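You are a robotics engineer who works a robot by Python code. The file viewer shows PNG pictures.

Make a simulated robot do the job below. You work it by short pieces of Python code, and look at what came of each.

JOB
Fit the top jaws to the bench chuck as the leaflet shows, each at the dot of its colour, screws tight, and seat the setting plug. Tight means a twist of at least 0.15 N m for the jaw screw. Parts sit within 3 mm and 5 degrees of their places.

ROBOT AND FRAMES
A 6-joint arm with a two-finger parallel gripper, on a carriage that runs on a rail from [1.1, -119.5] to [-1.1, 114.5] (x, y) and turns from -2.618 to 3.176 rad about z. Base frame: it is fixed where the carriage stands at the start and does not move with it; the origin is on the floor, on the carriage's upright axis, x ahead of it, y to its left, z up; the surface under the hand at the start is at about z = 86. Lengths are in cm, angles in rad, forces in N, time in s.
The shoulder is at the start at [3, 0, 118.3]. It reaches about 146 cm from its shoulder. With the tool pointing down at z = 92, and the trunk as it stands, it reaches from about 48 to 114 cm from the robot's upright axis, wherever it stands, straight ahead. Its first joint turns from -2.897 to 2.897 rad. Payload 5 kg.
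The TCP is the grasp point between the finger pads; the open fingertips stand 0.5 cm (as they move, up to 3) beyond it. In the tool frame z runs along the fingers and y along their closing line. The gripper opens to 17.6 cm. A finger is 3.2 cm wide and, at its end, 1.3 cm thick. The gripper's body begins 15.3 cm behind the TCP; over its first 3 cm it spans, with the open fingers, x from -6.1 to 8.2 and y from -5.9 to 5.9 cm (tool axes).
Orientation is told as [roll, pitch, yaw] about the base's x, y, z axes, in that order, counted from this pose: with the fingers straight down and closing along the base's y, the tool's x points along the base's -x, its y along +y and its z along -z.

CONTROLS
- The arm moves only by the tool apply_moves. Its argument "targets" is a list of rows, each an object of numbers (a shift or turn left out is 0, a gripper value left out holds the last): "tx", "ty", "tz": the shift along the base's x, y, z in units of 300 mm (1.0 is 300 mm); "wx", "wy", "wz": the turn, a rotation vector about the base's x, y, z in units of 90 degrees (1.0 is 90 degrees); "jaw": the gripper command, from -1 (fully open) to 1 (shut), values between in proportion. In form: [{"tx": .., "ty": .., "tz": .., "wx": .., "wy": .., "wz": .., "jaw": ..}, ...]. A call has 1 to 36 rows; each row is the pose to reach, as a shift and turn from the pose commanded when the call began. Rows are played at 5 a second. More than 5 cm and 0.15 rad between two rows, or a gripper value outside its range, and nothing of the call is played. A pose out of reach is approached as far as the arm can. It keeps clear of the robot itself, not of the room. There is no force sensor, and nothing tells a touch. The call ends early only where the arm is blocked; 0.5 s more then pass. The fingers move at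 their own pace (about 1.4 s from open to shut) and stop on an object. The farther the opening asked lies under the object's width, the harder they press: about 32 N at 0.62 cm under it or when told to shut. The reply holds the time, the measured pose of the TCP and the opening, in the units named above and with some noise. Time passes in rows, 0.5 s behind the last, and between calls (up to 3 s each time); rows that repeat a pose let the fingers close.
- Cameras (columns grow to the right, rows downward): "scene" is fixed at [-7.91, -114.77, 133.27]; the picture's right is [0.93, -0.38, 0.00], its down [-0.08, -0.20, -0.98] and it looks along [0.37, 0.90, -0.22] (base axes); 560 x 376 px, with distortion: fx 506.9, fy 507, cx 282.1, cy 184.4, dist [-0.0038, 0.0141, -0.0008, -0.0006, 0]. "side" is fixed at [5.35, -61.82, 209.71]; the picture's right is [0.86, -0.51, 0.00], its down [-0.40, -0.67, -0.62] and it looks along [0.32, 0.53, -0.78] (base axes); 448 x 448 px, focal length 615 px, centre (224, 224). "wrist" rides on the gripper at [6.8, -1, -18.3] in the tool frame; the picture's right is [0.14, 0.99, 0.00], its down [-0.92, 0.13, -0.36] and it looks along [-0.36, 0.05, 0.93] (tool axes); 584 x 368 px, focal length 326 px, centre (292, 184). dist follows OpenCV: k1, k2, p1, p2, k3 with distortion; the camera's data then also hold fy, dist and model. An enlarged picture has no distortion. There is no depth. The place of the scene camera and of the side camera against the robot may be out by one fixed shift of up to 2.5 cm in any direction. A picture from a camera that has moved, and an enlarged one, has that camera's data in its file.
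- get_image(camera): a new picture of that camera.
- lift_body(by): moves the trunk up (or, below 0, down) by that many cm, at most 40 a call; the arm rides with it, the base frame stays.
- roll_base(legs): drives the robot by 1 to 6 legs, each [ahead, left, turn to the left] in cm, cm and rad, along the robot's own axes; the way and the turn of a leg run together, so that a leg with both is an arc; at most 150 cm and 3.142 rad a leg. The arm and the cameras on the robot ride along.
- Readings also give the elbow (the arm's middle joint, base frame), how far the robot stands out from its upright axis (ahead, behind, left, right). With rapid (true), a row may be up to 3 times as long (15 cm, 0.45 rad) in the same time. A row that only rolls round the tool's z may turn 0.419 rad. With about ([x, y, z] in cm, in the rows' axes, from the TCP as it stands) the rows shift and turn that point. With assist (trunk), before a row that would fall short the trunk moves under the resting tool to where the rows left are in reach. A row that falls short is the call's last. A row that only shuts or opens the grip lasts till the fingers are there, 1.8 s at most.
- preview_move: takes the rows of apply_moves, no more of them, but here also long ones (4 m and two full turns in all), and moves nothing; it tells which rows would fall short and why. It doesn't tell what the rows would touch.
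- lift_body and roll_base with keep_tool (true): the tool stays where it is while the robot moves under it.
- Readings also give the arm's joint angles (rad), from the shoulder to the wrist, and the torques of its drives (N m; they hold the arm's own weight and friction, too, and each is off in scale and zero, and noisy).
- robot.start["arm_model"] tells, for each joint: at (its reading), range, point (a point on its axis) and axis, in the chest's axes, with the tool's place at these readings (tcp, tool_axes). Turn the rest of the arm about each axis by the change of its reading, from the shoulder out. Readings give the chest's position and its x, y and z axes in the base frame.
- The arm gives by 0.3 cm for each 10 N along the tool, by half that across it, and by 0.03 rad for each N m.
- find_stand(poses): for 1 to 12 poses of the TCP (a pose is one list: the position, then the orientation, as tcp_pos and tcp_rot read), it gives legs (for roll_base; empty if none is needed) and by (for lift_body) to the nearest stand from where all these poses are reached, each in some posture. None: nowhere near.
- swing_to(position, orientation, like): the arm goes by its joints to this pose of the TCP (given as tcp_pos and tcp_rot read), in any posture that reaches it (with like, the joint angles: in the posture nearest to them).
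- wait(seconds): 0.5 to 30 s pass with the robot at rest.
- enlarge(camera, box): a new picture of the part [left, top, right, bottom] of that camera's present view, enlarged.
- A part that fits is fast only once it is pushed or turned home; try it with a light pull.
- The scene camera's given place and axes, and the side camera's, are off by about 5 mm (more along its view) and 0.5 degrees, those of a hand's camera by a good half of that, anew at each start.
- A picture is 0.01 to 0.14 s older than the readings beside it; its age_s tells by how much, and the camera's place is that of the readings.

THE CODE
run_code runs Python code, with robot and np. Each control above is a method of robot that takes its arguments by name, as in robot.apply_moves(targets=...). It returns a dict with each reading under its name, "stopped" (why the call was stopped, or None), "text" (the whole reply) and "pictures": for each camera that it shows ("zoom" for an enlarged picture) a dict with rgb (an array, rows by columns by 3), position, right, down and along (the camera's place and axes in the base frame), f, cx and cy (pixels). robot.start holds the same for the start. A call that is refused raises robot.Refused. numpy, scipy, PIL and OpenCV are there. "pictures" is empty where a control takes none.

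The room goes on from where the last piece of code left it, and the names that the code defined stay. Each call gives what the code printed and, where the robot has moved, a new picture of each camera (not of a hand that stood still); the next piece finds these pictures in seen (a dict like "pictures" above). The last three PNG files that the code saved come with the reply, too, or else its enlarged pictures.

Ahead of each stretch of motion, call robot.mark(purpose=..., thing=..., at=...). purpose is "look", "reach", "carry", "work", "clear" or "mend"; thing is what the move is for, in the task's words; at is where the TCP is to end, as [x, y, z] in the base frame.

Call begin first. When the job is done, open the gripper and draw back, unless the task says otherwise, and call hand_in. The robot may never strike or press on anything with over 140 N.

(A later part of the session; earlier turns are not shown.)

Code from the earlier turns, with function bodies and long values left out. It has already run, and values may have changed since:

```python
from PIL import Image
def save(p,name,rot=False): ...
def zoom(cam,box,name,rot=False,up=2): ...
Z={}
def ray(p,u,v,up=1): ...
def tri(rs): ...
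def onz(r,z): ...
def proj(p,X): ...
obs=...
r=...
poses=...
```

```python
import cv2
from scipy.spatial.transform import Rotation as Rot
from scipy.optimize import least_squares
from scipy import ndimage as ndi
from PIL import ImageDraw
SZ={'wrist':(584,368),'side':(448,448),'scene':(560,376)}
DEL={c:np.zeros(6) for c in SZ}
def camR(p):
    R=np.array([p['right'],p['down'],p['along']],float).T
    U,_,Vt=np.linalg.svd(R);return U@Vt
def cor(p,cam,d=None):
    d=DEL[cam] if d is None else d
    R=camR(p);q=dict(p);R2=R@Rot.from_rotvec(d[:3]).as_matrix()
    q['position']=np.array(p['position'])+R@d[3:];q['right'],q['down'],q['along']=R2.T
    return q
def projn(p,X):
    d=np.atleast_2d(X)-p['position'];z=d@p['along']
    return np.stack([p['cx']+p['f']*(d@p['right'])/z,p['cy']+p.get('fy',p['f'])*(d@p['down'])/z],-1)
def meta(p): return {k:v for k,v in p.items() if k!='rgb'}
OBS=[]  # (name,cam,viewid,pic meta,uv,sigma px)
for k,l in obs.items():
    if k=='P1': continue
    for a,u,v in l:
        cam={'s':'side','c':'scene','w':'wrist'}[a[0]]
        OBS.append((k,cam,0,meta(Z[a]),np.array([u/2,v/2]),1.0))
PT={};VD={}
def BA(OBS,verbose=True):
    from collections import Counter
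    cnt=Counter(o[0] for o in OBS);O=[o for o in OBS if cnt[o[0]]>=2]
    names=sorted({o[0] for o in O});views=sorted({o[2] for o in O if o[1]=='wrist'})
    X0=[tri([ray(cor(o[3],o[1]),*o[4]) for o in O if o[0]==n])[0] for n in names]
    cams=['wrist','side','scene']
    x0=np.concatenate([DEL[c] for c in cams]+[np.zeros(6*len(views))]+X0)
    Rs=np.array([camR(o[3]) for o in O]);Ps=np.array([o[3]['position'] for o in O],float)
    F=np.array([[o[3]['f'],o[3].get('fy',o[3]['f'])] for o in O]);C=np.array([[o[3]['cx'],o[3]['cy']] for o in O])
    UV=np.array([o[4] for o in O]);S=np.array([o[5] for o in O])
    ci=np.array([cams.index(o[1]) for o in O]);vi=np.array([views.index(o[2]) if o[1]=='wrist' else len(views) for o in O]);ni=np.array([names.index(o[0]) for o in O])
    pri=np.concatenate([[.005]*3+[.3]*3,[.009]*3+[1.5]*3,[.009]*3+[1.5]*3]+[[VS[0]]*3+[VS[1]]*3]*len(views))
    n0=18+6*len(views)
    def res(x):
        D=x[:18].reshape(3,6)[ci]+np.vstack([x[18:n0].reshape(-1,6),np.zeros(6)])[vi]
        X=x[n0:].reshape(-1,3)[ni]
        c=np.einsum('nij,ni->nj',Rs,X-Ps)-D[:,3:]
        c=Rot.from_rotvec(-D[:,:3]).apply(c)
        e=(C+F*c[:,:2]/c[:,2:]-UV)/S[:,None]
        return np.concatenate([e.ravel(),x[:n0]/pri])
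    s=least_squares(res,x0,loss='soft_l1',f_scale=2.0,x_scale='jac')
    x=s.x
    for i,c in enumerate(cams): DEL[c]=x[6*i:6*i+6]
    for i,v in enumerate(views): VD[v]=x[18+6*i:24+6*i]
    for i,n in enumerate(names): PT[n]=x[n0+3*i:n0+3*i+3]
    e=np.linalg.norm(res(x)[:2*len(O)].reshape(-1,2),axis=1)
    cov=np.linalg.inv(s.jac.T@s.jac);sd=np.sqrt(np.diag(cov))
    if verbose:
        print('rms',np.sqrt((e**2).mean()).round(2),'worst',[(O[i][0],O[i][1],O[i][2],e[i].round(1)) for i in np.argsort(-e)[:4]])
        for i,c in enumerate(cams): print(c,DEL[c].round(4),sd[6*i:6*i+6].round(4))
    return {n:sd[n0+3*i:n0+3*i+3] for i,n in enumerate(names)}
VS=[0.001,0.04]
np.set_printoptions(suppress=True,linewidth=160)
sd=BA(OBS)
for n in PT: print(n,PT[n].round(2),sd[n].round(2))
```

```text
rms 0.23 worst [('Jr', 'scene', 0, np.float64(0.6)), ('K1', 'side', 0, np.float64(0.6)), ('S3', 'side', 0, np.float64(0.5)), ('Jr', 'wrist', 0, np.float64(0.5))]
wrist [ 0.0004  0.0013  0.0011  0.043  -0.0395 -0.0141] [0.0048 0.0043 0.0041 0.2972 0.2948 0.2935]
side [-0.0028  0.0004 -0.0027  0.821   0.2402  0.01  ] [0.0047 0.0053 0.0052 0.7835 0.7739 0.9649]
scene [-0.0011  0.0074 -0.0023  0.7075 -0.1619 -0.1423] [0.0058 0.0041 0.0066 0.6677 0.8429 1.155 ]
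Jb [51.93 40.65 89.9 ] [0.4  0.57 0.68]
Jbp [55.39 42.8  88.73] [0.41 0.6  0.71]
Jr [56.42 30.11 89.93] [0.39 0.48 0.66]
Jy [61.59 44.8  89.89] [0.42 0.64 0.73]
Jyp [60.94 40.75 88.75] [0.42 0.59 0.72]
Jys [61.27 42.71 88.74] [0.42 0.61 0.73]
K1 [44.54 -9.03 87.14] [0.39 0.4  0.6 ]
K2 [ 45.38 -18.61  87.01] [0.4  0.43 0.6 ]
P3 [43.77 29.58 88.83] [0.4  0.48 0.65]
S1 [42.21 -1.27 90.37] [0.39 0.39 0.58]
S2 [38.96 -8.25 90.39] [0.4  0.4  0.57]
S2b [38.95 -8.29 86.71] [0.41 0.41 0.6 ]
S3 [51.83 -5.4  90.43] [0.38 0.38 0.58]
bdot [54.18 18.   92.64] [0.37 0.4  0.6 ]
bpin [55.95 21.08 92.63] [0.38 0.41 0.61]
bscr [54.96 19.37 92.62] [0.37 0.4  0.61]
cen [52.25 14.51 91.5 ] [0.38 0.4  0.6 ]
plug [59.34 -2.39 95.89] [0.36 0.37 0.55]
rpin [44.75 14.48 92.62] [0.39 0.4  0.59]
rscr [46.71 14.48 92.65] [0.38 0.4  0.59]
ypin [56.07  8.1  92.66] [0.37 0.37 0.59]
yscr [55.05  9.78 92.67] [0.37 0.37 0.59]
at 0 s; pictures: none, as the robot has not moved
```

```python
def P(a,cam): return cor(Z[a],cam)
def T2(l):
    rs=[ray(P(a,{'s':'side','c':'scene','w':'wrist'}[a[0]]),u,v,2) for a,u,v in l];return tri(rs)
# yellow jaw corners
c={'outTL':[('s_jaws',624,286),('c_chuck',431,172),('w_jaws',648,410)],
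'outTR':[('s_jaws',697,267),('c_chuck',504,168),('w_jaws',609,494)],
'outBL':[('s_jaws',629,334),('w_jaws',604,406)],
'outBR':[('s_jaws',698,315),('w_jaws',567,486)],
'stepL':[('s_jaws',576,166),('c_chuck',398,103),('w_jaws',807,460)],
'stepR':[('s_jaws',647,148),('c_chuck',469,99),('w_jaws',766,541)],
'inL':[('s_jaws',556,128),('c_chuck',384,89),('w_jaws',864,479)],
'inR':[('s_jaws',627,110),('c_chuck',454,86),('w_jaws',822,560)],
'P1':[('c_chuck',848,226),('w_chuck',980,673)],
'P2':[('s_chuck',828,166),('w_chuck',541,608)],
}
C={}
for k,l in c.items():
    C[k],e=T2(l);print(k,C[k].round(2),e)
ax=PT['Jy']-PT['Jyp'];ax[2]=0;ax/=np.linalg.norm(ax);nn=np.array([-ax[1],ax[0],0])
for k in list(C)[:8]: d=C[k]-PT['Jys'];print(k,round(d@ax,2),round(d@nn,2),round(d[2],2))
for k in ['Jy','Jyp']: d=PT[k]-PT['Jys'];print(k,round(d@ax,2),round(d@nn,2),round(d[2],2))
Z['c_s2']=zoom('scene',[270,240,340,287],'a.png')
Z['s_key']=zoom('side',[215,315,285,385],'b.png')
Z['s_s']=zoom('side',[210,285,280,355],'c.png')
```

```text
outTL [59.65 39.94 88.73] [0.01, 0.02, 0.01]
outTR [61.97 39.6  88.7 ] [0.06, 0.02, 0.05]
outBL [59.65 39.77 86.77] [0.0, 0.0]
outBR [61.95 39.56 86.56] [0.0, 0.0]
stepL [60.33 44.08 89.89] [0.01, 0.01, 0.01]
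stepR [62.58 43.71 89.89] [0.04, 0.01, 0.05]
inL [60.59 45.8  89.91] [0.01, 0.02, 0.01]
inR [62.85 45.46 89.88] [0.05, 0.01, 0.04]
P1 [68.5  29.17 88.86] [0.0, 0.0]
P2 [68.44 16.14 88.85] [0.02, 0.02]
outTL -3.0 1.16 -0.01
outTR -2.96 -1.18 -0.04
outBL -3.16 1.13 -1.97
outBR -3.0 -1.17 -2.18
stepL 1.2 1.14 1.15
stepR 1.19 -1.14 1.15
inL 2.95 1.16 1.18
inR 2.97 -1.13 1.14
Jy 2.12 0.01 1.15
Jyp -1.99 0.01 0.01
at 0 s; pictures: a.png, b.png, c.png
```

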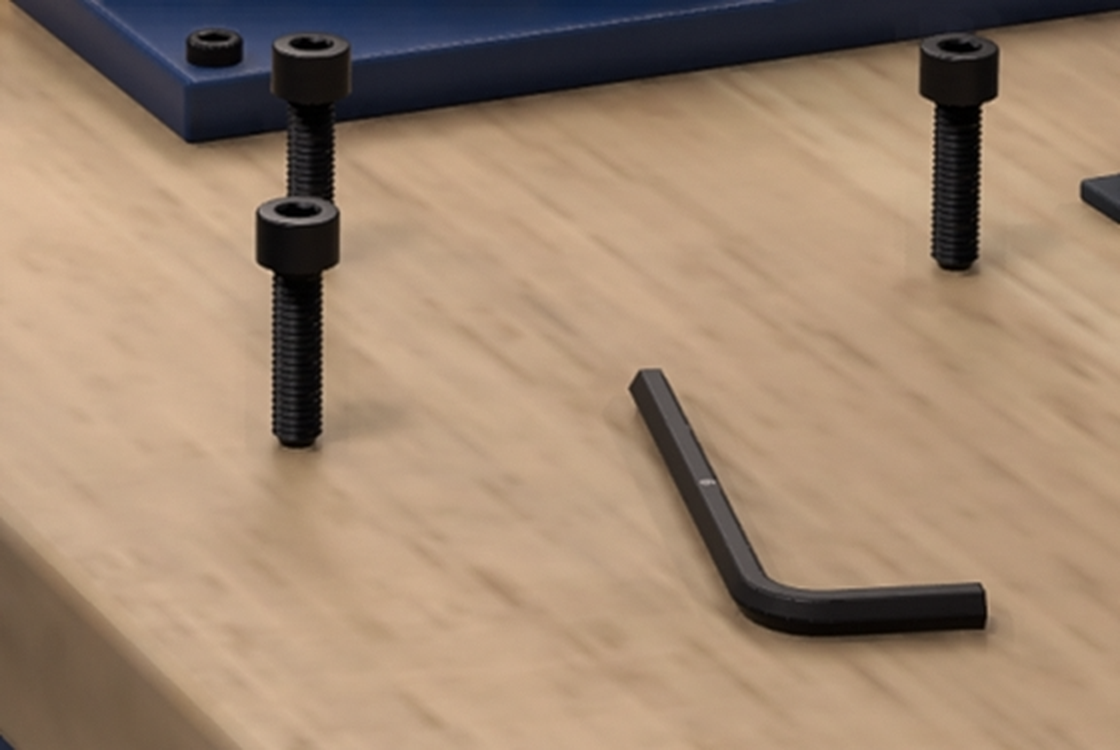

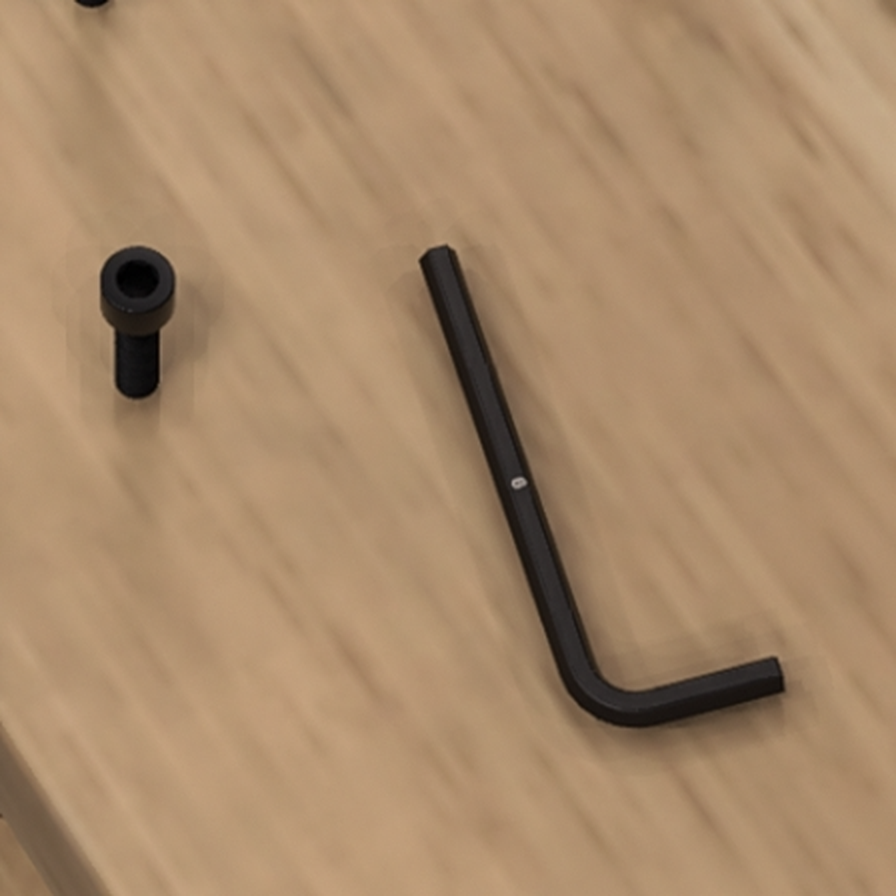

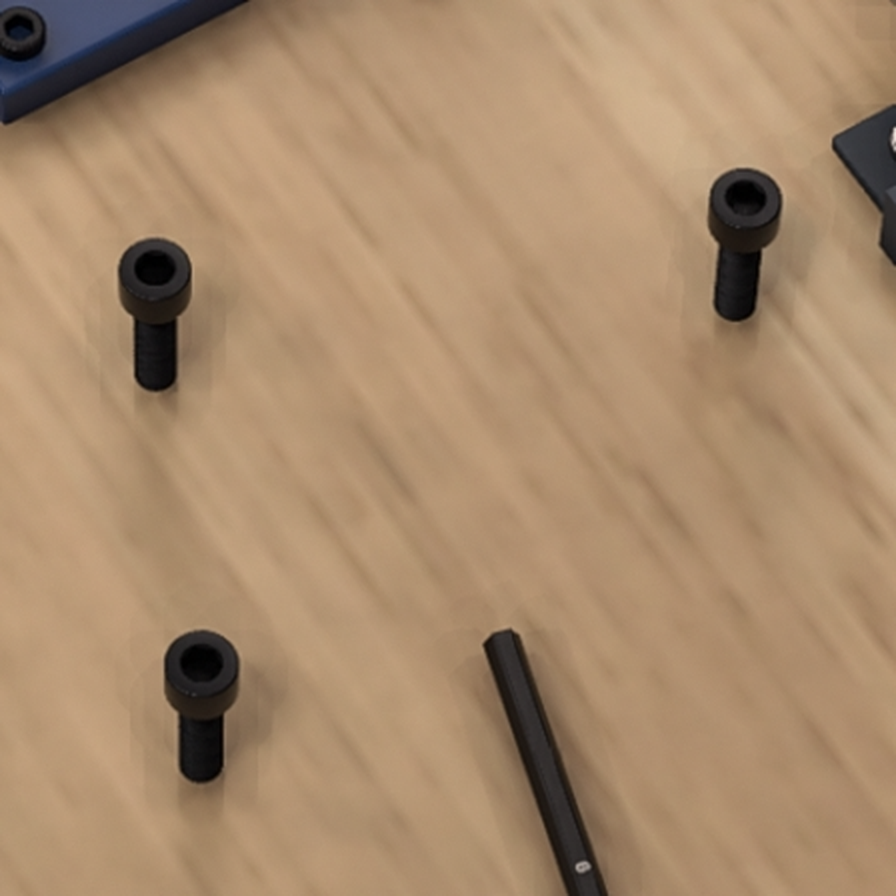

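```python
BASE={c:meta(robot.start['pictures'][c]) for c in SZ}
VIEW=[0]
def zoomat(cam,X,mag=6,view=None):
    p=cor(BASE[cam],cam);u,v=projn(p,X)[0];W,H=SZ[cam];w,h=W/mag,H/mag
    if not(0<u<W and 0<v<H): return None
    l=min(max(u-w/2,0),W-w);t=min(max(v-h/2,0),H-h)
    return robot.enlarge(camera=cam,box=[int(l),int(t),int(l+w),int(t+h)])['pictures']['zoom']
def samp(img,uv):
    return np.stack([ndi.map_coordinates(img[...,c],[uv[...,1]-.5,uv[...,0]-.5],order=1,mode='nearest') for c in range(3)],-1)
def fitcirc(z,cam,X,r,win=(0.35,0.2,0.1),arc=None,fixr=False,sign=0,E=None):
    p=cor(z,cam);img=ndi.gaussian_filter(np.sqrt(np.asarray(z['rgb'],float)),(.7,.7,0));X=np.array(X,float)
    th=np.linspace(0,2*np.pi,72,endpoint=False) if arc is None else np.linspace(arc[0],arc[1],50)
    e1,e2=(np.array([1.,0,0]),np.array([0,1.,0])) if E is None else E
    D=np.cos(th)[:,None]*e1+np.sin(th)[:,None]*e2
    for w in win:
        rr=np.linspace(max(r-w,0.05),r+w,61)
        Q=X+D[:,None,:]*rr[None,:,None]
        c=samp(img,projn(p,Q.reshape(-1,3)).reshape(len(th),-1,2))
        g=np.gradient(c,axis=1)
        g=np.linalg.norm(g,axis=2) if sign==0 else np.maximum(sign*g.sum(2),0)
        g=ndi.gaussian_filter1d(g,1.5,axis=1)
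        k=g.argmax(1);e=rr[k];pts=np.stack([np.cos(th)*e,np.sin(th)*e],1)
        s=least_squares(lambda x:np.hypot(*(pts-x[:2]).T)-(r if fixr else x[2]),[0,0,r],loss='cauchy',f_scale=0.015)
        X=X+s.x[0]*e1+s.x[1]*e2;r=r if fixr else s.x[2]
    return X,r,float((abs(s.fun)<0.025).mean())
def tile(z,cam,circs,label='',size=200,k=2.2):
    p=cor(z,cam);X,r=circs[0];c=projn(p,X)[0];s=p['f']*r*k/((X-p['position'])@p['along'])
    im=Image.fromarray(np.asarray(z['rgb']).astype(np.uint8)).transform((size,size),Image.EXTENT,(c[0]-s,c[1]-s,c[0]+s,c[1]+s),Image.BICUBIC)
    d=ImageDraw.Draw(im);th=np.linspace(0,2*np.pi,24,endpoint=False)
    for X,r in circs:
        for u in projn(p,X+r*np.stack([np.cos(th),np.sin(th),0*th],1)):
            u=(u-c+s)*size/(2*s);d.ellipse([u[0]-.8,u[1]-.8,u[0]+.8,u[1]+.8],fill=(0,255,0))
    d.text((2,2),label,fill=(255,0,255));return im
def montage(ts,name,n=7):
    if not ts: return
    s=ts[0].size[0];n=min(n,len(ts));im=Image.new('RGB',(s*n,s*((len(ts)+n-1)//n)))
    for i,t in enumerate(ts): im.paste(t,(s*(i%n),s*(i//n)))
    im.save(name)
def pad3():  # keep reply small: tiny placeholder files are not needed
    pass
cen=PT['cen'].copy()
PT['rdot']=PT['rscr']+(PT['rscr']-PT['rpin'])*0.8;PT['ydot']=PT['yscr']+(PT['yscr']-PT['ypin'])*0.8
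PT['P1']=C['P1'];PT['P2']=C['P2']
for n,(u,v) in {'bd2':(376,167),'rd2':(273,488)}.items(): PT[n]=onz(ray(P('s_chuck','side'),u,v,2),91.5)
PT['yd2']=onz(ray(P('w_chuck','wrist'),347,163,2),91.5)
PT['Jrp']=onz(ray(P('s_jaws','side'),755,444,2),88.74)
for n,(u,v) in {'H1':(140,360),'H2':(206,452),'H3':(275,547)}.items(): PT[n]=onz(ray(P('s_jaws','side'),u,v,2),88.0)
PT['H3']=T2([('s_jaws',275,547),('c_chuck',49,271)])[0]
for n,(u,v) in {'H1':(140,360),'H2':(206,452)}.items(): PT[n]=onz(ray(P('s_jaws','side'),u,v,2),PT['H3'][2])
for n,l in {'R1':[('s_scr',587,370),('c_plug',334,453)],'R2':[('s_scr',665,469),('c_plug',423,508)],'R3':[('s_scr',744,571),('c_plug',518,567)],'Q':[('w_plug',447,534),('c_plug',776,397)]}.items(): PT[n]=T2(l)[0]
RAD={'bdot':.65,'rdot':.65,'ydot':.65,'bd2':.6,'rd2':.6,'yd2':.6,'bpin':.52,'rpin':.52,'ypin':.52,'bscr':.41,'rscr':.41,'yscr':.41,'Jr':.7,'Jb':.7,'Jy':.7,'Jrp':.52,'Jbp':.52,'Jyp':.52,'Jys':.45,'H1':.52,'H2':.52,'H3':.52,'R1':.43,'R2':.43,'R3':.43,'Q':1.1}
OB2=[]
def measure(cam,names,fn='m.png',minq=0.7,add=True,win=(0.3,0.15,0.08),size=150):
    ts=[];out={}
    for n in names:
        z=zoomat(cam,PT[n])
        if z is None: continue
        X,r,q=fitcirc(z,cam,PT[n],RAD[n],win)
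        uv=projn(cor(z,cam),X)[0];ok=q>=minq and abs(r-RAD[n])<0.07
        ts.append(tile(z,cam,[(X,r)],f'{n} r{r:.3f} q{q:.2f} {"" if ok else "NO"}',size))
        if ok:
            out[n]=(X,r)
            if add: OB2.append((n,cam,VIEW[0],meta(z),uv,0.4))
    montage(ts,fn,8);return out
for cam,fn in(('side','a.png'),('scene','b.png'),('wrist','c.png')):
    o=measure(cam,list(RAD),fn,minq=0.55 if cam=='scene' else 0.7)
```

```text
at 0 s; pictures: a.png, b.png, c.png
```

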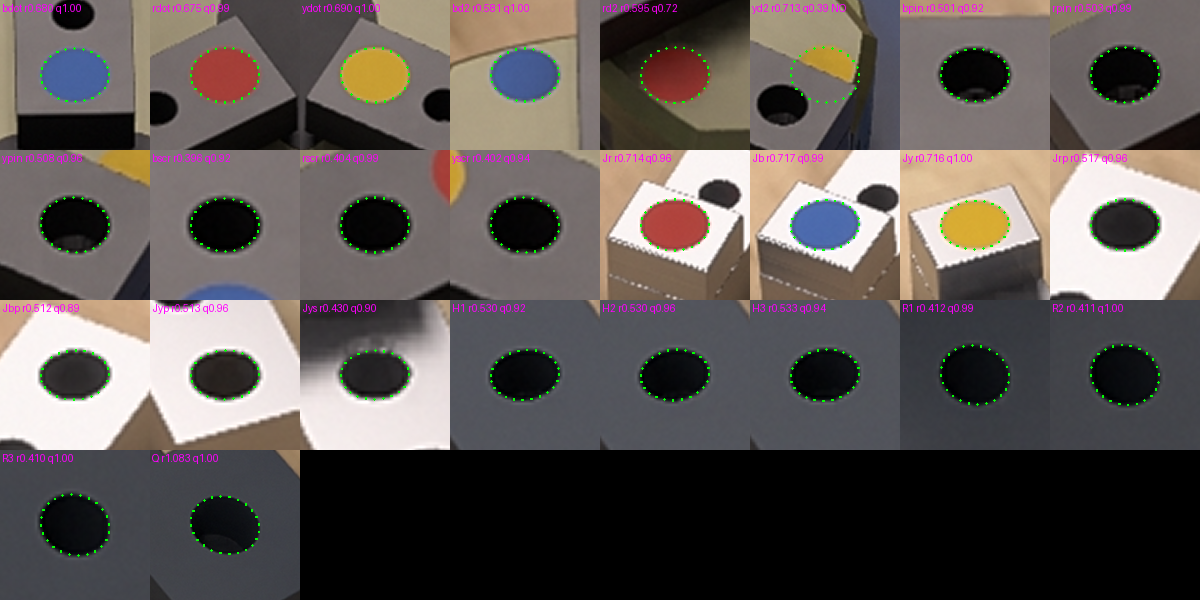

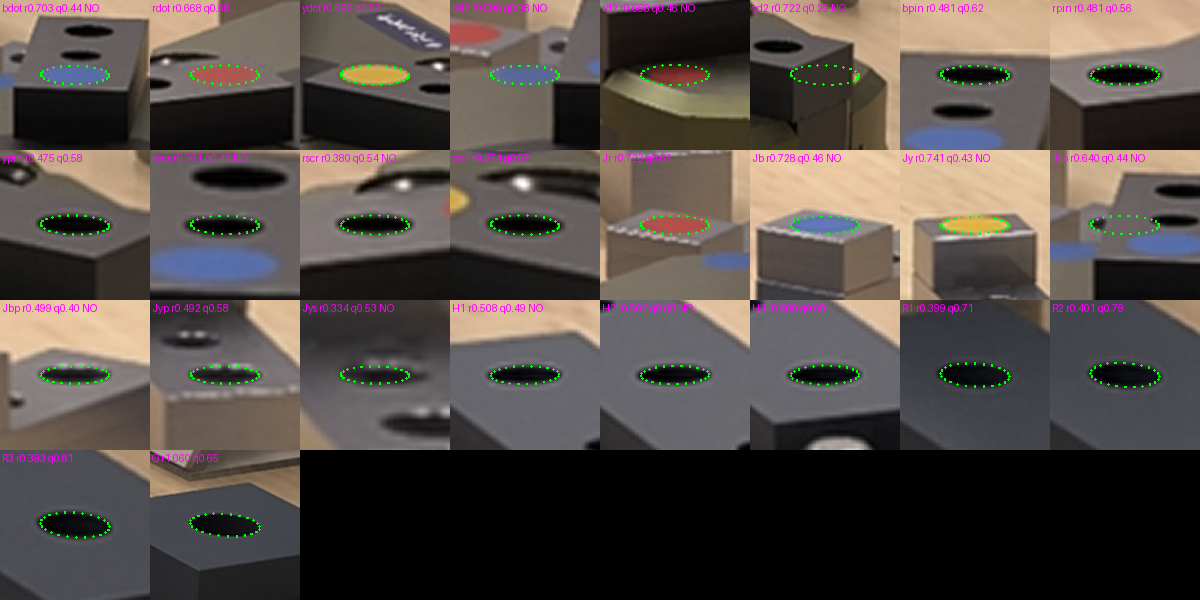

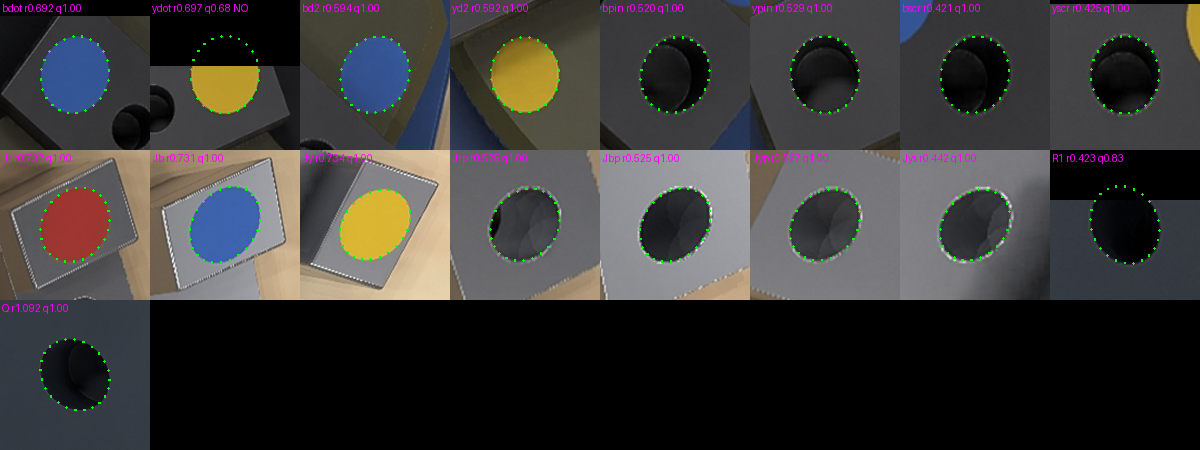

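```python
OB2=[o for o in OB2 if o[1]!='scene' and not(o[0]=='R1' and o[1]=='wrist') and not(o[0]=='rd2')]
o=measure('scene',[n for n in RAD if n not in('bd2','rd2','yd2','Jrp','Jys')],'x.png',minq=0.35)
OB2=[(o[:5]+(0.6,)) if o[1]=='scene' else o for o in OB2]
sd=BA(OB2)
R0=np.diag([-1.,1,-1])
def RY(yaw): return Rot.from_euler('z',yaw,degrees=True).as_matrix()@R0
def Rread(r): return Rot.from_euler('xyz',r['tcp_rot']).as_matrix()@R0
def jaw(w): return float(np.clip(1-2*w/17.6,-1,1))
ST={'p':np.array([68.12,11.38,122.45]),'R':R0.copy(),'w':17.6,'r':robot.start}
LOG=[]
def after(r,show=True):
    ST['r']=r;VIEW[0]+=1
    BASE['wrist']=meta(robot.get_image(camera='wrist')['pictures']['wrist'])
    dp=np.array(r['tcp_pos'])-ST['p'];dr=Rot.from_matrix(Rread(r)@ST['R'].T).as_rotvec()
    LOG.append((VIEW[0],ST['p'].copy(),ST['R'].copy(),{k:v for k,v in r.items() if k not in('pictures','text')}))
    if show: print('t',r['t'],'tcp',r['tcp_pos'],'err',dp.round(2),dr.round(3),'w',r['grip_width'],'stop',r['stopped'],'\n  q',r['joint angles'],'tq',r['joint torques'])
    return r
def rows_of(poses,about=None):
    rows=[]
    for p,R,w in poses:
        d=(np.array(p)-ST['p'])/30;v=Rot.from_matrix(R@ST['R'].T).as_rotvec()/(np.pi/2)
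        rows.append(dict(tx=float(d[0]),ty=float(d[1]),tz=float(d[2]),wx=float(v[0]),wy=float(v[1]),wz=float(v[2]),jaw=jaw(w)))
    return rows
def play(poses,show=True,**kw):
    for i in range(0,len(poses),36):
        ch=poses[i:i+36]
        r=robot.apply_moves(targets=rows_of(ch),**kw)
        ST['p'],ST['R'],ST['w']=np.array(ch[-1][0],float),ch[-1][1],ch[-1][2]
        if r['stopped']: print('STOPPED',r['text']);break
    return after(r,show)
def path(wps,v=3.6,om=0.13,smooth=3):
    # wps: (p,R,w[,cm per row]); corners are rounded by a moving mean
    cur=(ST['p'],ST['R'],ST['w']);segs=[];T=0
    for wp in wps:
        p=np.array(cur[0] if wp[0] is None else wp[0],float);R=cur[1] if wp[1] is None else wp[1];w=cur[2] if wp[2] is None else wp[2]
        rv=Rot.from_matrix(R@cur[1].T).as_rotvec();vv=wp[3] if len(wp)>3 else v
        n=max(np.linalg.norm(p-cur[0])/vv,np.linalg.norm(rv)/om,0.5)
        segs.append((T,n,cur,p,rv,w));T+=n;cur=(p,R,w)
    def at(t):
        t=min(max(t,0),T)
        for t0,n,c,p,rv,w in segs:
            if t<=t0+n+1e-9:
                a=(t-t0)/n;return c[0]+a*(p-c[0]),Rot.from_rotvec(a*rv).as_matrix()@c[1],c[2]+a*(w-c[2])
    N=int(np.ceil(T+smooth-1e-6));out=[]
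    for i in range(1,N+1):
        t=i*(T+smooth)/N;S=[at(t-s) for s in np.linspace(0,smooth,9)]
        out.append((np.mean([s[0] for s in S],0),Rot.from_matrix(np.array([s[1] for s in S])).mean().as_matrix(),float(np.mean([s[2] for s in S]))))
    return out
def go(wps,show=True,**kw): return play(path(wps,**kw),show)
robot.mark(purpose='reach',thing='first pin',at=[68.4,16.1,91.0])
r=robot.roll_base(legs=[[-0.52,55,0]],keep_tool=True);print(r['text']);after(r)
```

```text
rms 0.29 worst [('Jbp', 'scene', 0, np.float64(1.4)), ('yscr', 'scene', 0, np.float64(0.8)), ('bscr', 'scene', 0, np.float64(0.7)), ('Jb', 'scene', 0, np.float64(0.5))]
wrist [ 0.0007  0.0019  0.0012  0.0367 -0.0361 -0.009 ] [0.0042 0.0038 0.0039 0.2961 0.294  0.2926]
side [-0.0028  0.001  -0.0038  0.6691  0.1689  0.0236] [0.0038 0.0041 0.004  0.5584 0.5494 0.9316]
scene [-0.0013  0.0076 -0.0028  0.6418 -0.2122 -0.1655] [0.0045 0.0039 0.0047 0.621  0.7324 1.1401]
t: 11.3
tcp_pos: [68.12, 10.56, 122.46]
tcp_rot: [0.001, 0.003, 0.0]
grip_width: 17.6
joint angles: [0.586, 0.497, 0.0, 1.548, 0.0, 1.098, -0.586]
joint torques: [2.75, -43.92, -0.48, -12.78, 0.04, -0.17, -0.17]
elbow: [31.43, 34.94, 173.36]
trunk travel left (down, up): [-15.0, 20.0]
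robot x, y, heading: [-0.56, 54.41, -0.002]
stands out: [75.5, 24.7, 83.4, 196.8]
chest position: [-0.55, 54.11, 118.3]
chest axes: [[1.0, 0.0002, 0.0001], [-0.0002, 1.0, 0.0001], [-0.0001, -0.0001, 1.0]]
t 11.3 tcp [68.12, 10.56, 122.46] err [ 0.   -0.82  0.01] [ 0.001  0.003 -0.   ] w 17.6 stop None 
  q [0.586, 0.497, 0.0, 1.548, 0.0, 1.098, -0.586] tq [2.75, -43.92, -0.48, -12.78, 0.04, -0.17, -0.17]
at 11 s; pictures: scene, wrist, side, x.png
```

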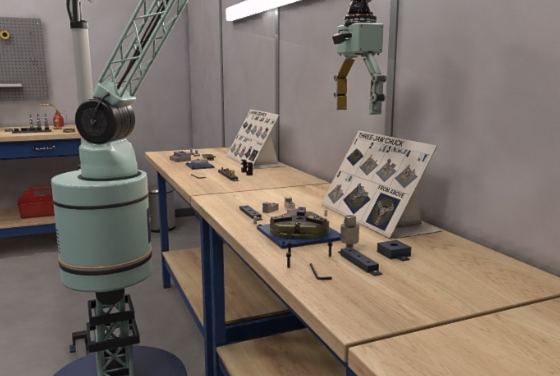

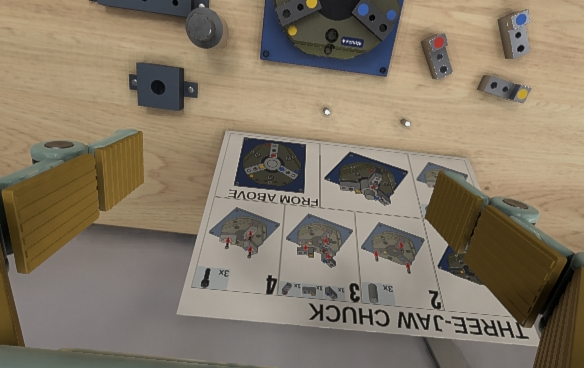

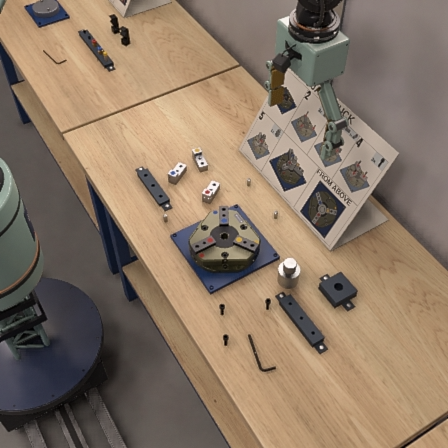

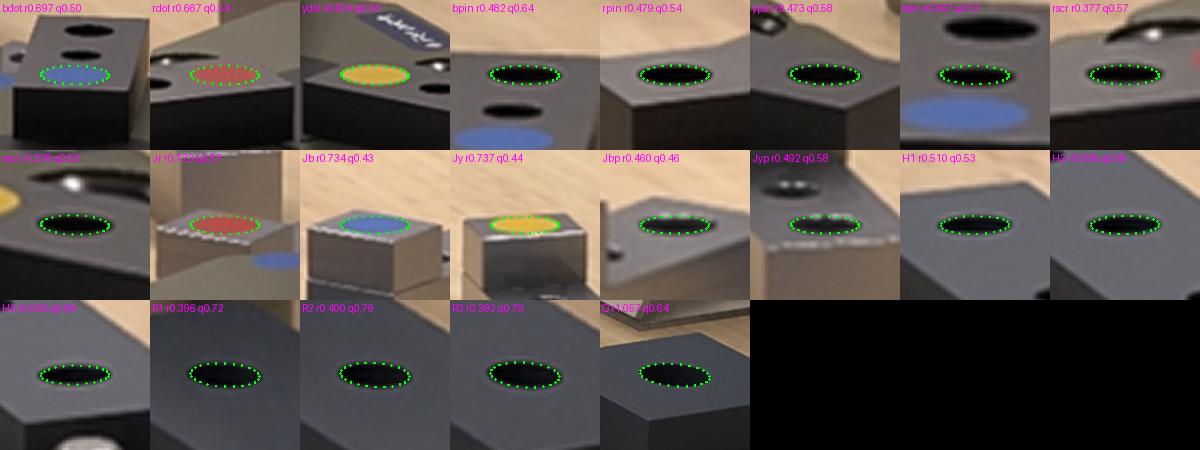

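```python
ST['p']=np.array([68.12,10.56,122.45])
o=measure('wrist',list(RAD),'x.png')
r=go([([68.3,15.6,102],RY(55),3.0)])
def vis(names,cam='wrist',m=12):
    p=cor(BASE[cam],cam);W,H=SZ[cam];out=[]
    for n in names:
        u,v=projn(p,PT[n])[0]
        if m<u<W-m and m<v<H-m and (PT[n]-p['position'])@p['along']>0: out.append(n)
    return out
o=measure('wrist',vis(RAD),'x.png',win=(0.45,0.2,0.08))
sd=BA(OB2)
```

```text
t 13.9 tcp [68.37, 15.49, 101.96] err [ 0.07 -0.11 -0.04] [0.004 0.002 0.002] w 2.98 stop None 
  q [0.532, 0.637, 0.0, 1.791, 0.003, 0.717, -1.497] tq [4.44, -47.76, 1.27, -9.62, 0.12, 0.42, -0.37]
rms 0.28 worst [('Jbp', 'scene', 0, np.float64(1.4)), ('yscr', 'scene', 0, np.float64(0.8)), ('bscr', 'scene', 0, np.float64(0.8)), ('Jb', 'scene', 0, np.float64(0.6))]
wrist [0.0009 0.0025 0.0014 0.1407 0.0277 0.0263] [0.0018 0.0026 0.0037 0.1124 0.1271 0.2715]
side [-0.0022 -0.     -0.003   0.7047  0.2457 -0.5078] [0.0021 0.0033 0.0034 0.4841 0.3513 0.4465]
scene [-0.0013  0.0073 -0.0014  0.5797 -0.0465 -0.7442] [0.0028 0.0037 0.0034 0.5638 0.4991 0.4997]
at 14 s; pictures: scene, wrist, side, x.png
```

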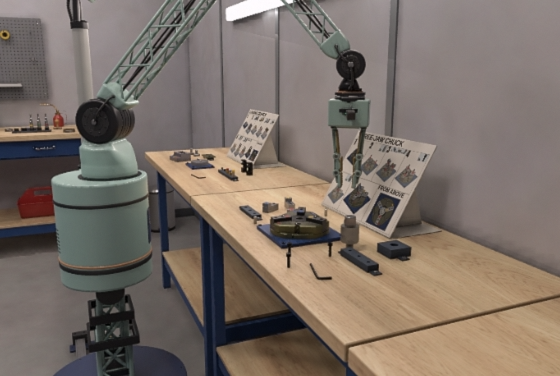

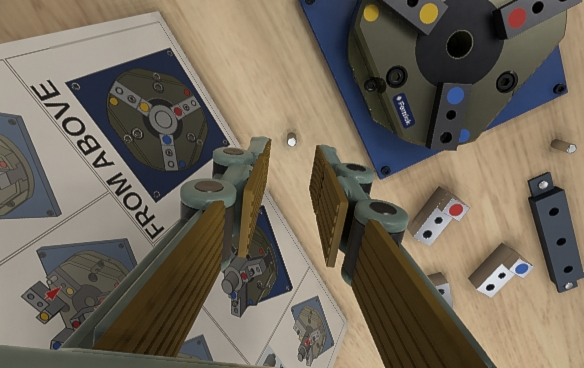

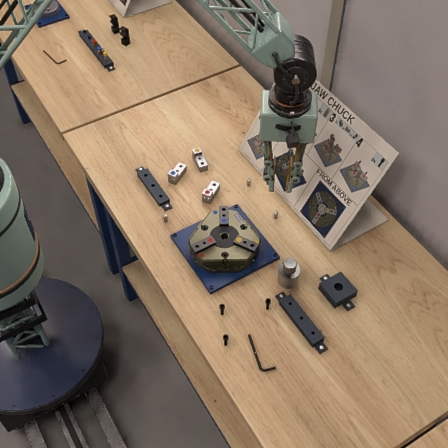

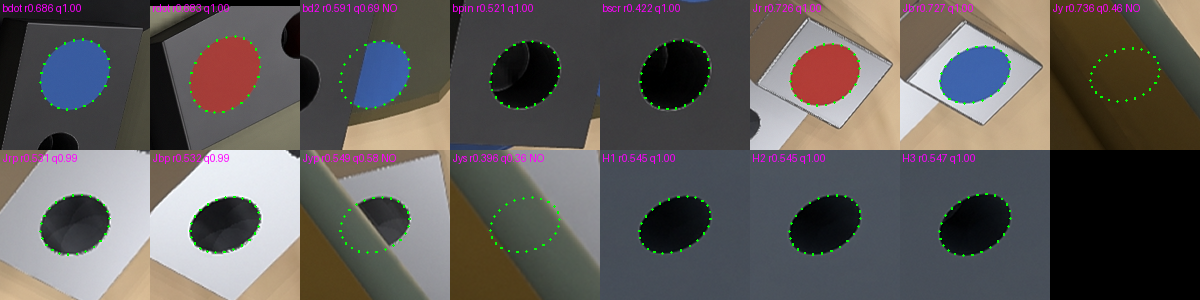

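```python
for n in PT:
    if n in sd: print(n,PT[n].round(2),sd[n].round(2),end=' | ')
Z['c_f']=zoom('scene',[305,155,390,212],'a.png')
Z['s_f']=zoom('side',[248,148,323,223],'b.png')
Z['w_f']=zoom('wrist',[200,125,410,275],'c.png')
```

```text
Jb [51.95 41.15 89.59] [0.14 0.15 0.34] | Jbp [55.42 43.34 88.38] [0.15 0.16 0.34] | Jr [56.45 30.52 89.63] [0.11 0.12 0.34] | Jy [61.66 45.34 89.58] [0.15 0.17 0.35] | Jyp [61.02 41.27 88.4 ] [0.14 0.16 0.35] | Jys [61.33 43.23 88.39] [0.15 0.17 0.35] | bdot [54.22 18.33 92.37] [0.1  0.09 0.33] | bpin [55.98 21.44 92.34] [0.1  0.1  0.33] | bscr [55.   19.71 92.35] [0.1  0.09 0.33] | rpin [44.69 14.79 92.36] [0.11 0.12 0.33] | rscr [46.69 14.82 92.34] [0.11 0.11 0.33] | ypin [56.1   8.36 92.36] [0.09 0.09 0.33] | yscr [55.08 10.07 92.37] [0.09 0.09 0.33] | rdot [48.28 14.83 92.36] [0.11 0.1  0.32] | ydot [54.28 11.44 92.38] [0.1  0.1  0.33] | bd2 [54.16 22.47 91.15] [0.1  0.1  0.33] | yd2 [57.92  9.41 91.54] [0.11 0.09 0.94] | Jrp [59.85 32.83 88.42] [0.12 0.13 0.34] | H1 [46.02 46.01 87.47] [0.17 0.17 0.34] | H2 [46.06 41.63 87.49] [0.15 0.16 0.34] | H3 [46.1  37.26 87.5 ] [0.14 0.15 0.34] | R1 [56.43 -7.6  88.24] [0.12 0.11 0.34] | R2 [ 56.48 -11.95  88.23] [0.14 0.12 0.34] | R3 [ 56.52 -16.34  88.24] [0.15 0.13 0.35] | Q [68.39 -9.87 88.94] [0.12 0.11 0.35] |
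at 14 s; pictures: a.png, b.png, c.png
```

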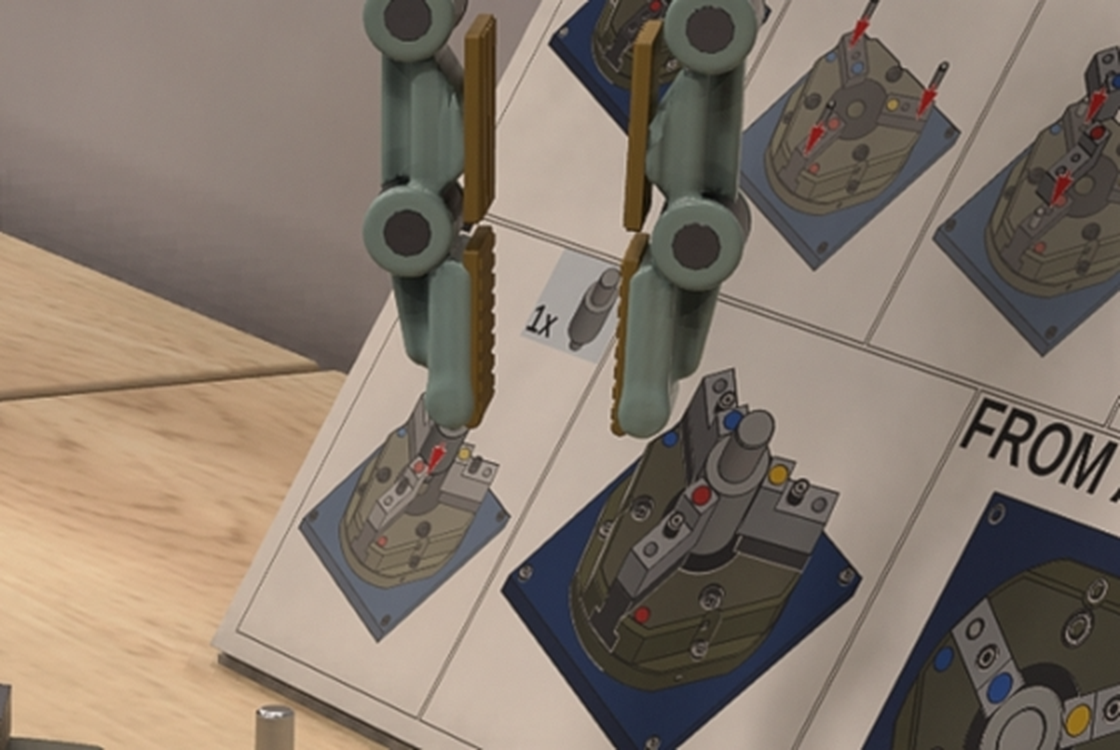

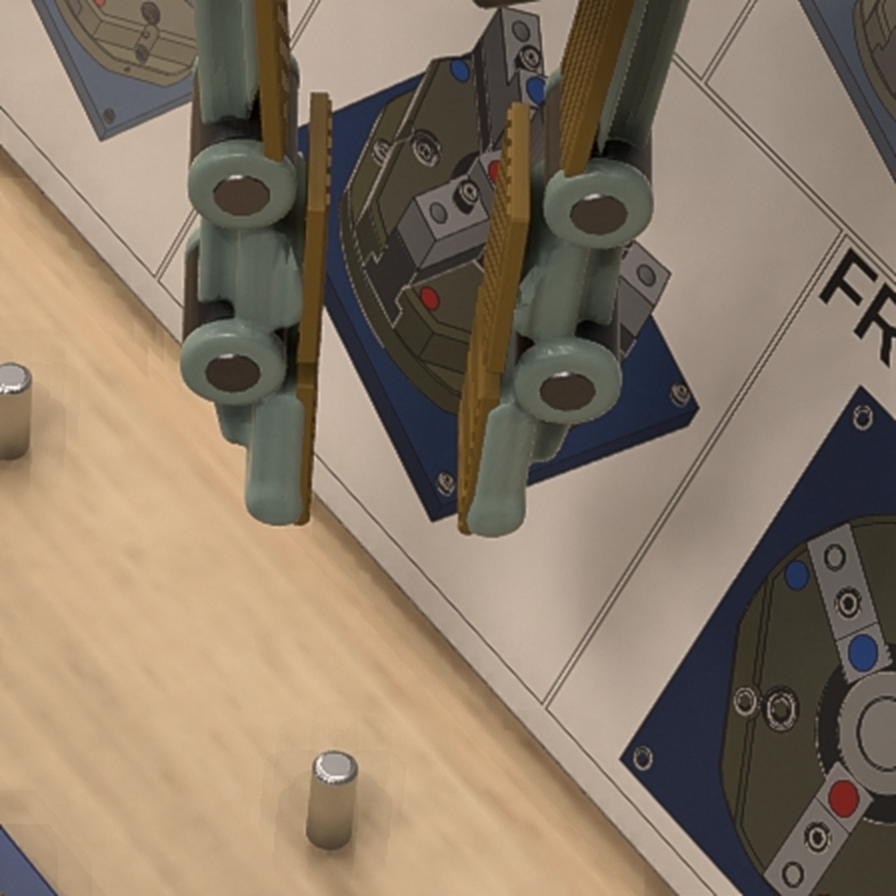

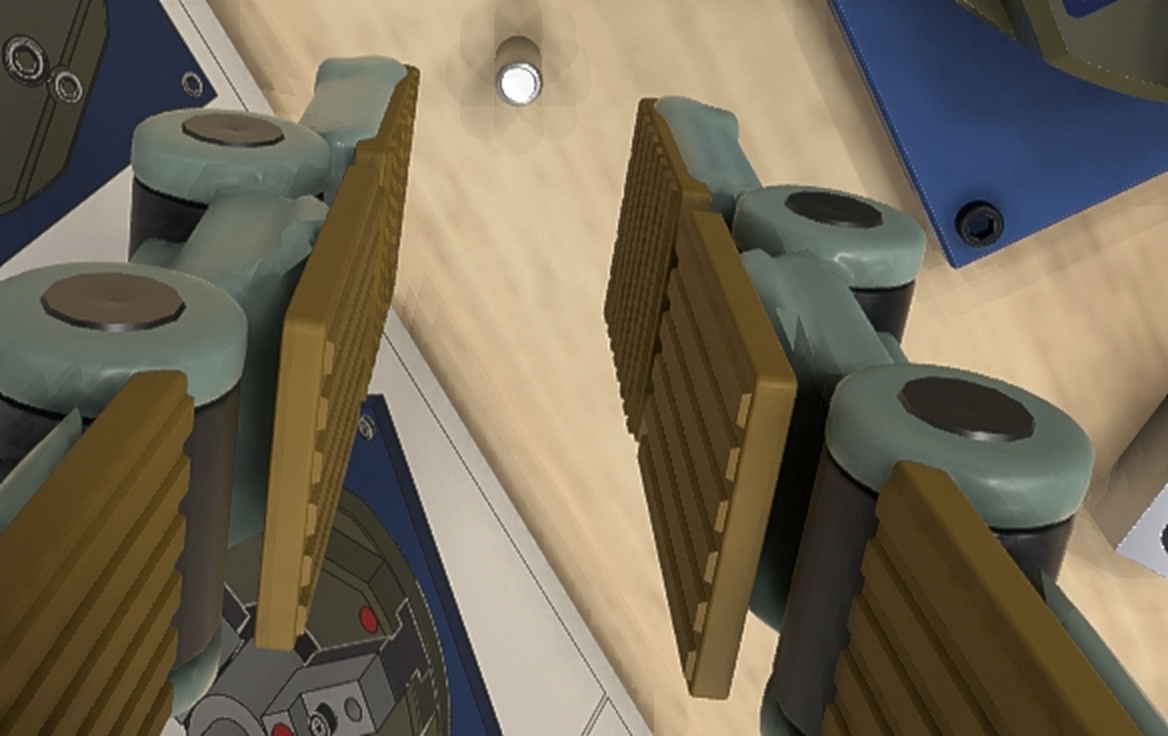

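```python
r=ST['r'];Rt=Rread(r);pt=np.array(r['tcp_pos'])
def totool(X): return Rread(ST['r']).T@(X-np.array(ST['r']['tcp_pos']))
for k,l in {'j+':[('c_f',414,234),('s_f',233,372),('w_f',834,209)],'j-':[('c_f',696,246),('s_f',566,391),('w_f',233,129)],
 'k+':[('c_f',407,18),('s_f',241,195),('w_f',967,407)],'k-':[('c_f',711,3),('s_f',598,213),('w_f',113,299)],
 't+':[('c_f',474,427),('s_f',304,523),('w_f',646,100)],'t-':[('c_f',618,435),('s_f',466,533),('w_f',412,67)],
 'P2':[('s_f',335,766),('c_f',274,711),('w_f',519,84)],'P1':[('s_f',12,377),('c_chuck',848,226)]}.items():
    X,e=T2(l);print(k,X.round(2),totool(X).round(2),e)
    if k[0]=='P':PT[k]=X
PT['P3']=T2([('s_jaws',315,721),('c_chuck',56,310)])[0];print(PT['P3'])
# pin bottom from scene
print('P1 base',T2([('c_chuck',848,299),('s_f',8,443)]))
ts=[]
for n in['P2','P3']:
    z=zoomat('wrist',PT[n]);X,rr,q=fitcirc(z,'wrist',PT[n],0.38,(0.12,0.08,0.05),sign=-1);print(n,X,rr,q);ts.append(tile(z,'wrist',[(X,rr)],n,400,4))
montage(ts,'a.png')
```

```text
j+ [ 64.59  15.86 103.79] [ 1.86  3.32 -1.82] [0.11, 0.06, 0.06]
j- [ 69.88  12.14 103.8 ] [ 1.88 -3.15 -1.85] [0.02, 0.03, 0.02]
k+ [ 64.44  15.95 108.75] [ 1.85  3.52 -6.78] [0.01, 0.03, 0.02]
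k- [ 69.77  11.82 109.33] [ 2.2  -3.22 -7.39] [0.11, 0.11, 0.1]
t+ [66.   15.07 99.31] [1.71 1.69 2.65] [0.03, 0.02, 0.01]
t- [68.64 13.21 99.29] [ 1.72 -1.54  2.66] [0.03, 0.03, 0.05]
P2 [65.91 16.05 91.97] [ 0.97  2.3  10.  ] [1.93, 3.91, 2.32]
P1 [68.66 29.61 88.54] [-11.72   7.79  13.47] [0.04, 0.04]
[43.72695013 30.0254571  88.53668938]
P1 base (array([68.71591512, 29.67602312, 86.25197038]), [0.01, 0.01])
P2 [65.83926736 16.11598393 91.96828312] 0.3913405022874962 0.625
P3 [43.73635398 29.97332202 88.53668938] 0.4084550443213693 0.7222222222222222
at 14 s; pictures: a.png
```

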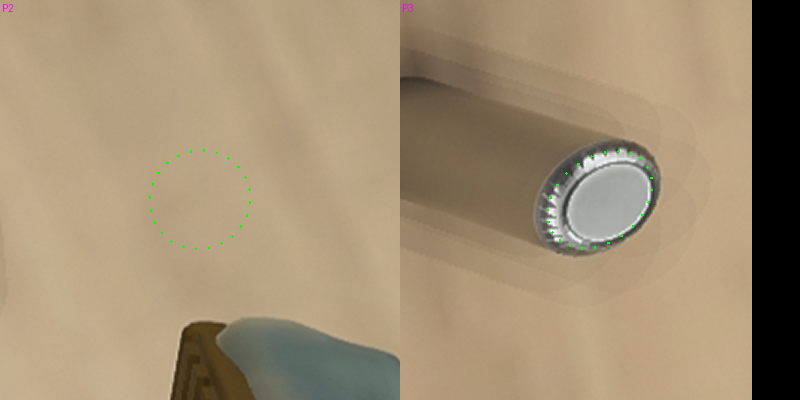

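```python
PT['P2'],e=T2([('s_f',335,766),('w_f',519,84)]);print(PT['P2'],e)
def path(wps,v=3.6,om=0.13,smooth=3):
    cur=(ST['p'],ST['R'],ST['w']);segs=[];T=0
    for wp in wps:
        p=np.array(cur[0] if wp[0] is None else wp[0],float);R=cur[1] if wp[1] is None else wp[1];w=cur[2] if wp[2] is None else wp[2]
        rv=Rot.from_matrix(R@cur[1].T).as_rotvec();vv=wp[3] if len(wp)>3 else v
        n=max(np.linalg.norm(p-cur[0])/vv,np.linalg.norm(rv)/om,0.5)
        segs.append((T,n,cur,p,rv,w));T+=n;cur=(p,R,w)
    def at(t):
        t=min(max(t,0),T)
        for t0,n,c,p,rv,w in segs:
            if t<=t0+n+1e-9:
                a=(t-t0)/n;return c[0]+a*(p-c[0]),Rot.from_rotvec(a*rv).as_matrix()@c[1],w
    N=int(np.ceil(T+smooth-1e-6));out=[]
    for i in range(1,N+1):
        t=i*(T+smooth)/N;S=[at(t-s) for s in np.linspace(0,smooth,9)]
        out.append((np.mean([s[0] for s in S],0),Rot.from_matrix(np.array([s[1] for s in S])).mean().as_matrix(),S[-1][2]))
    return out
FO=np.array([0.05,0.08,0])
def tcp_for(X,R,z,off=None):
    t=np.array(X,float)-R@(FO if off is None else off);t[2]=z;return t
g=tcp_for(PT['P2'],RY(55),90.12)-np.array([0.07,-0.1,0])
robot.mark(purpose='reach',thing='first pin',at=g.round(1).tolist())
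r=go([([g[0],g[1],94],None,None),(g,None,None,1.6)],smooth=2)
Z['w']=zoom('wrist',[230,120,360,230],'a.png',up=1.5)
Z['s']=zoom('side',[238,170,313,245],'b.png',up=1.5)
```

```text
[68.57165617 16.4668543  88.63669629] [0.0, 0.0]
t 15.6 tcp [68.5, 16.6, 90.09] err [-0.1   0.04 -0.03] [ 0.005  0.004 -0.001] w 2.98 stop None 
  q [0.518, 0.77, 0.0, 1.843, 0.005, 0.534, -1.484] tq [2.07, -51.13, 0.57, -7.34, 0.24, -0.11, -0.42]
at 16 s; pictures: scene, wrist, side, a.png, b.png
```

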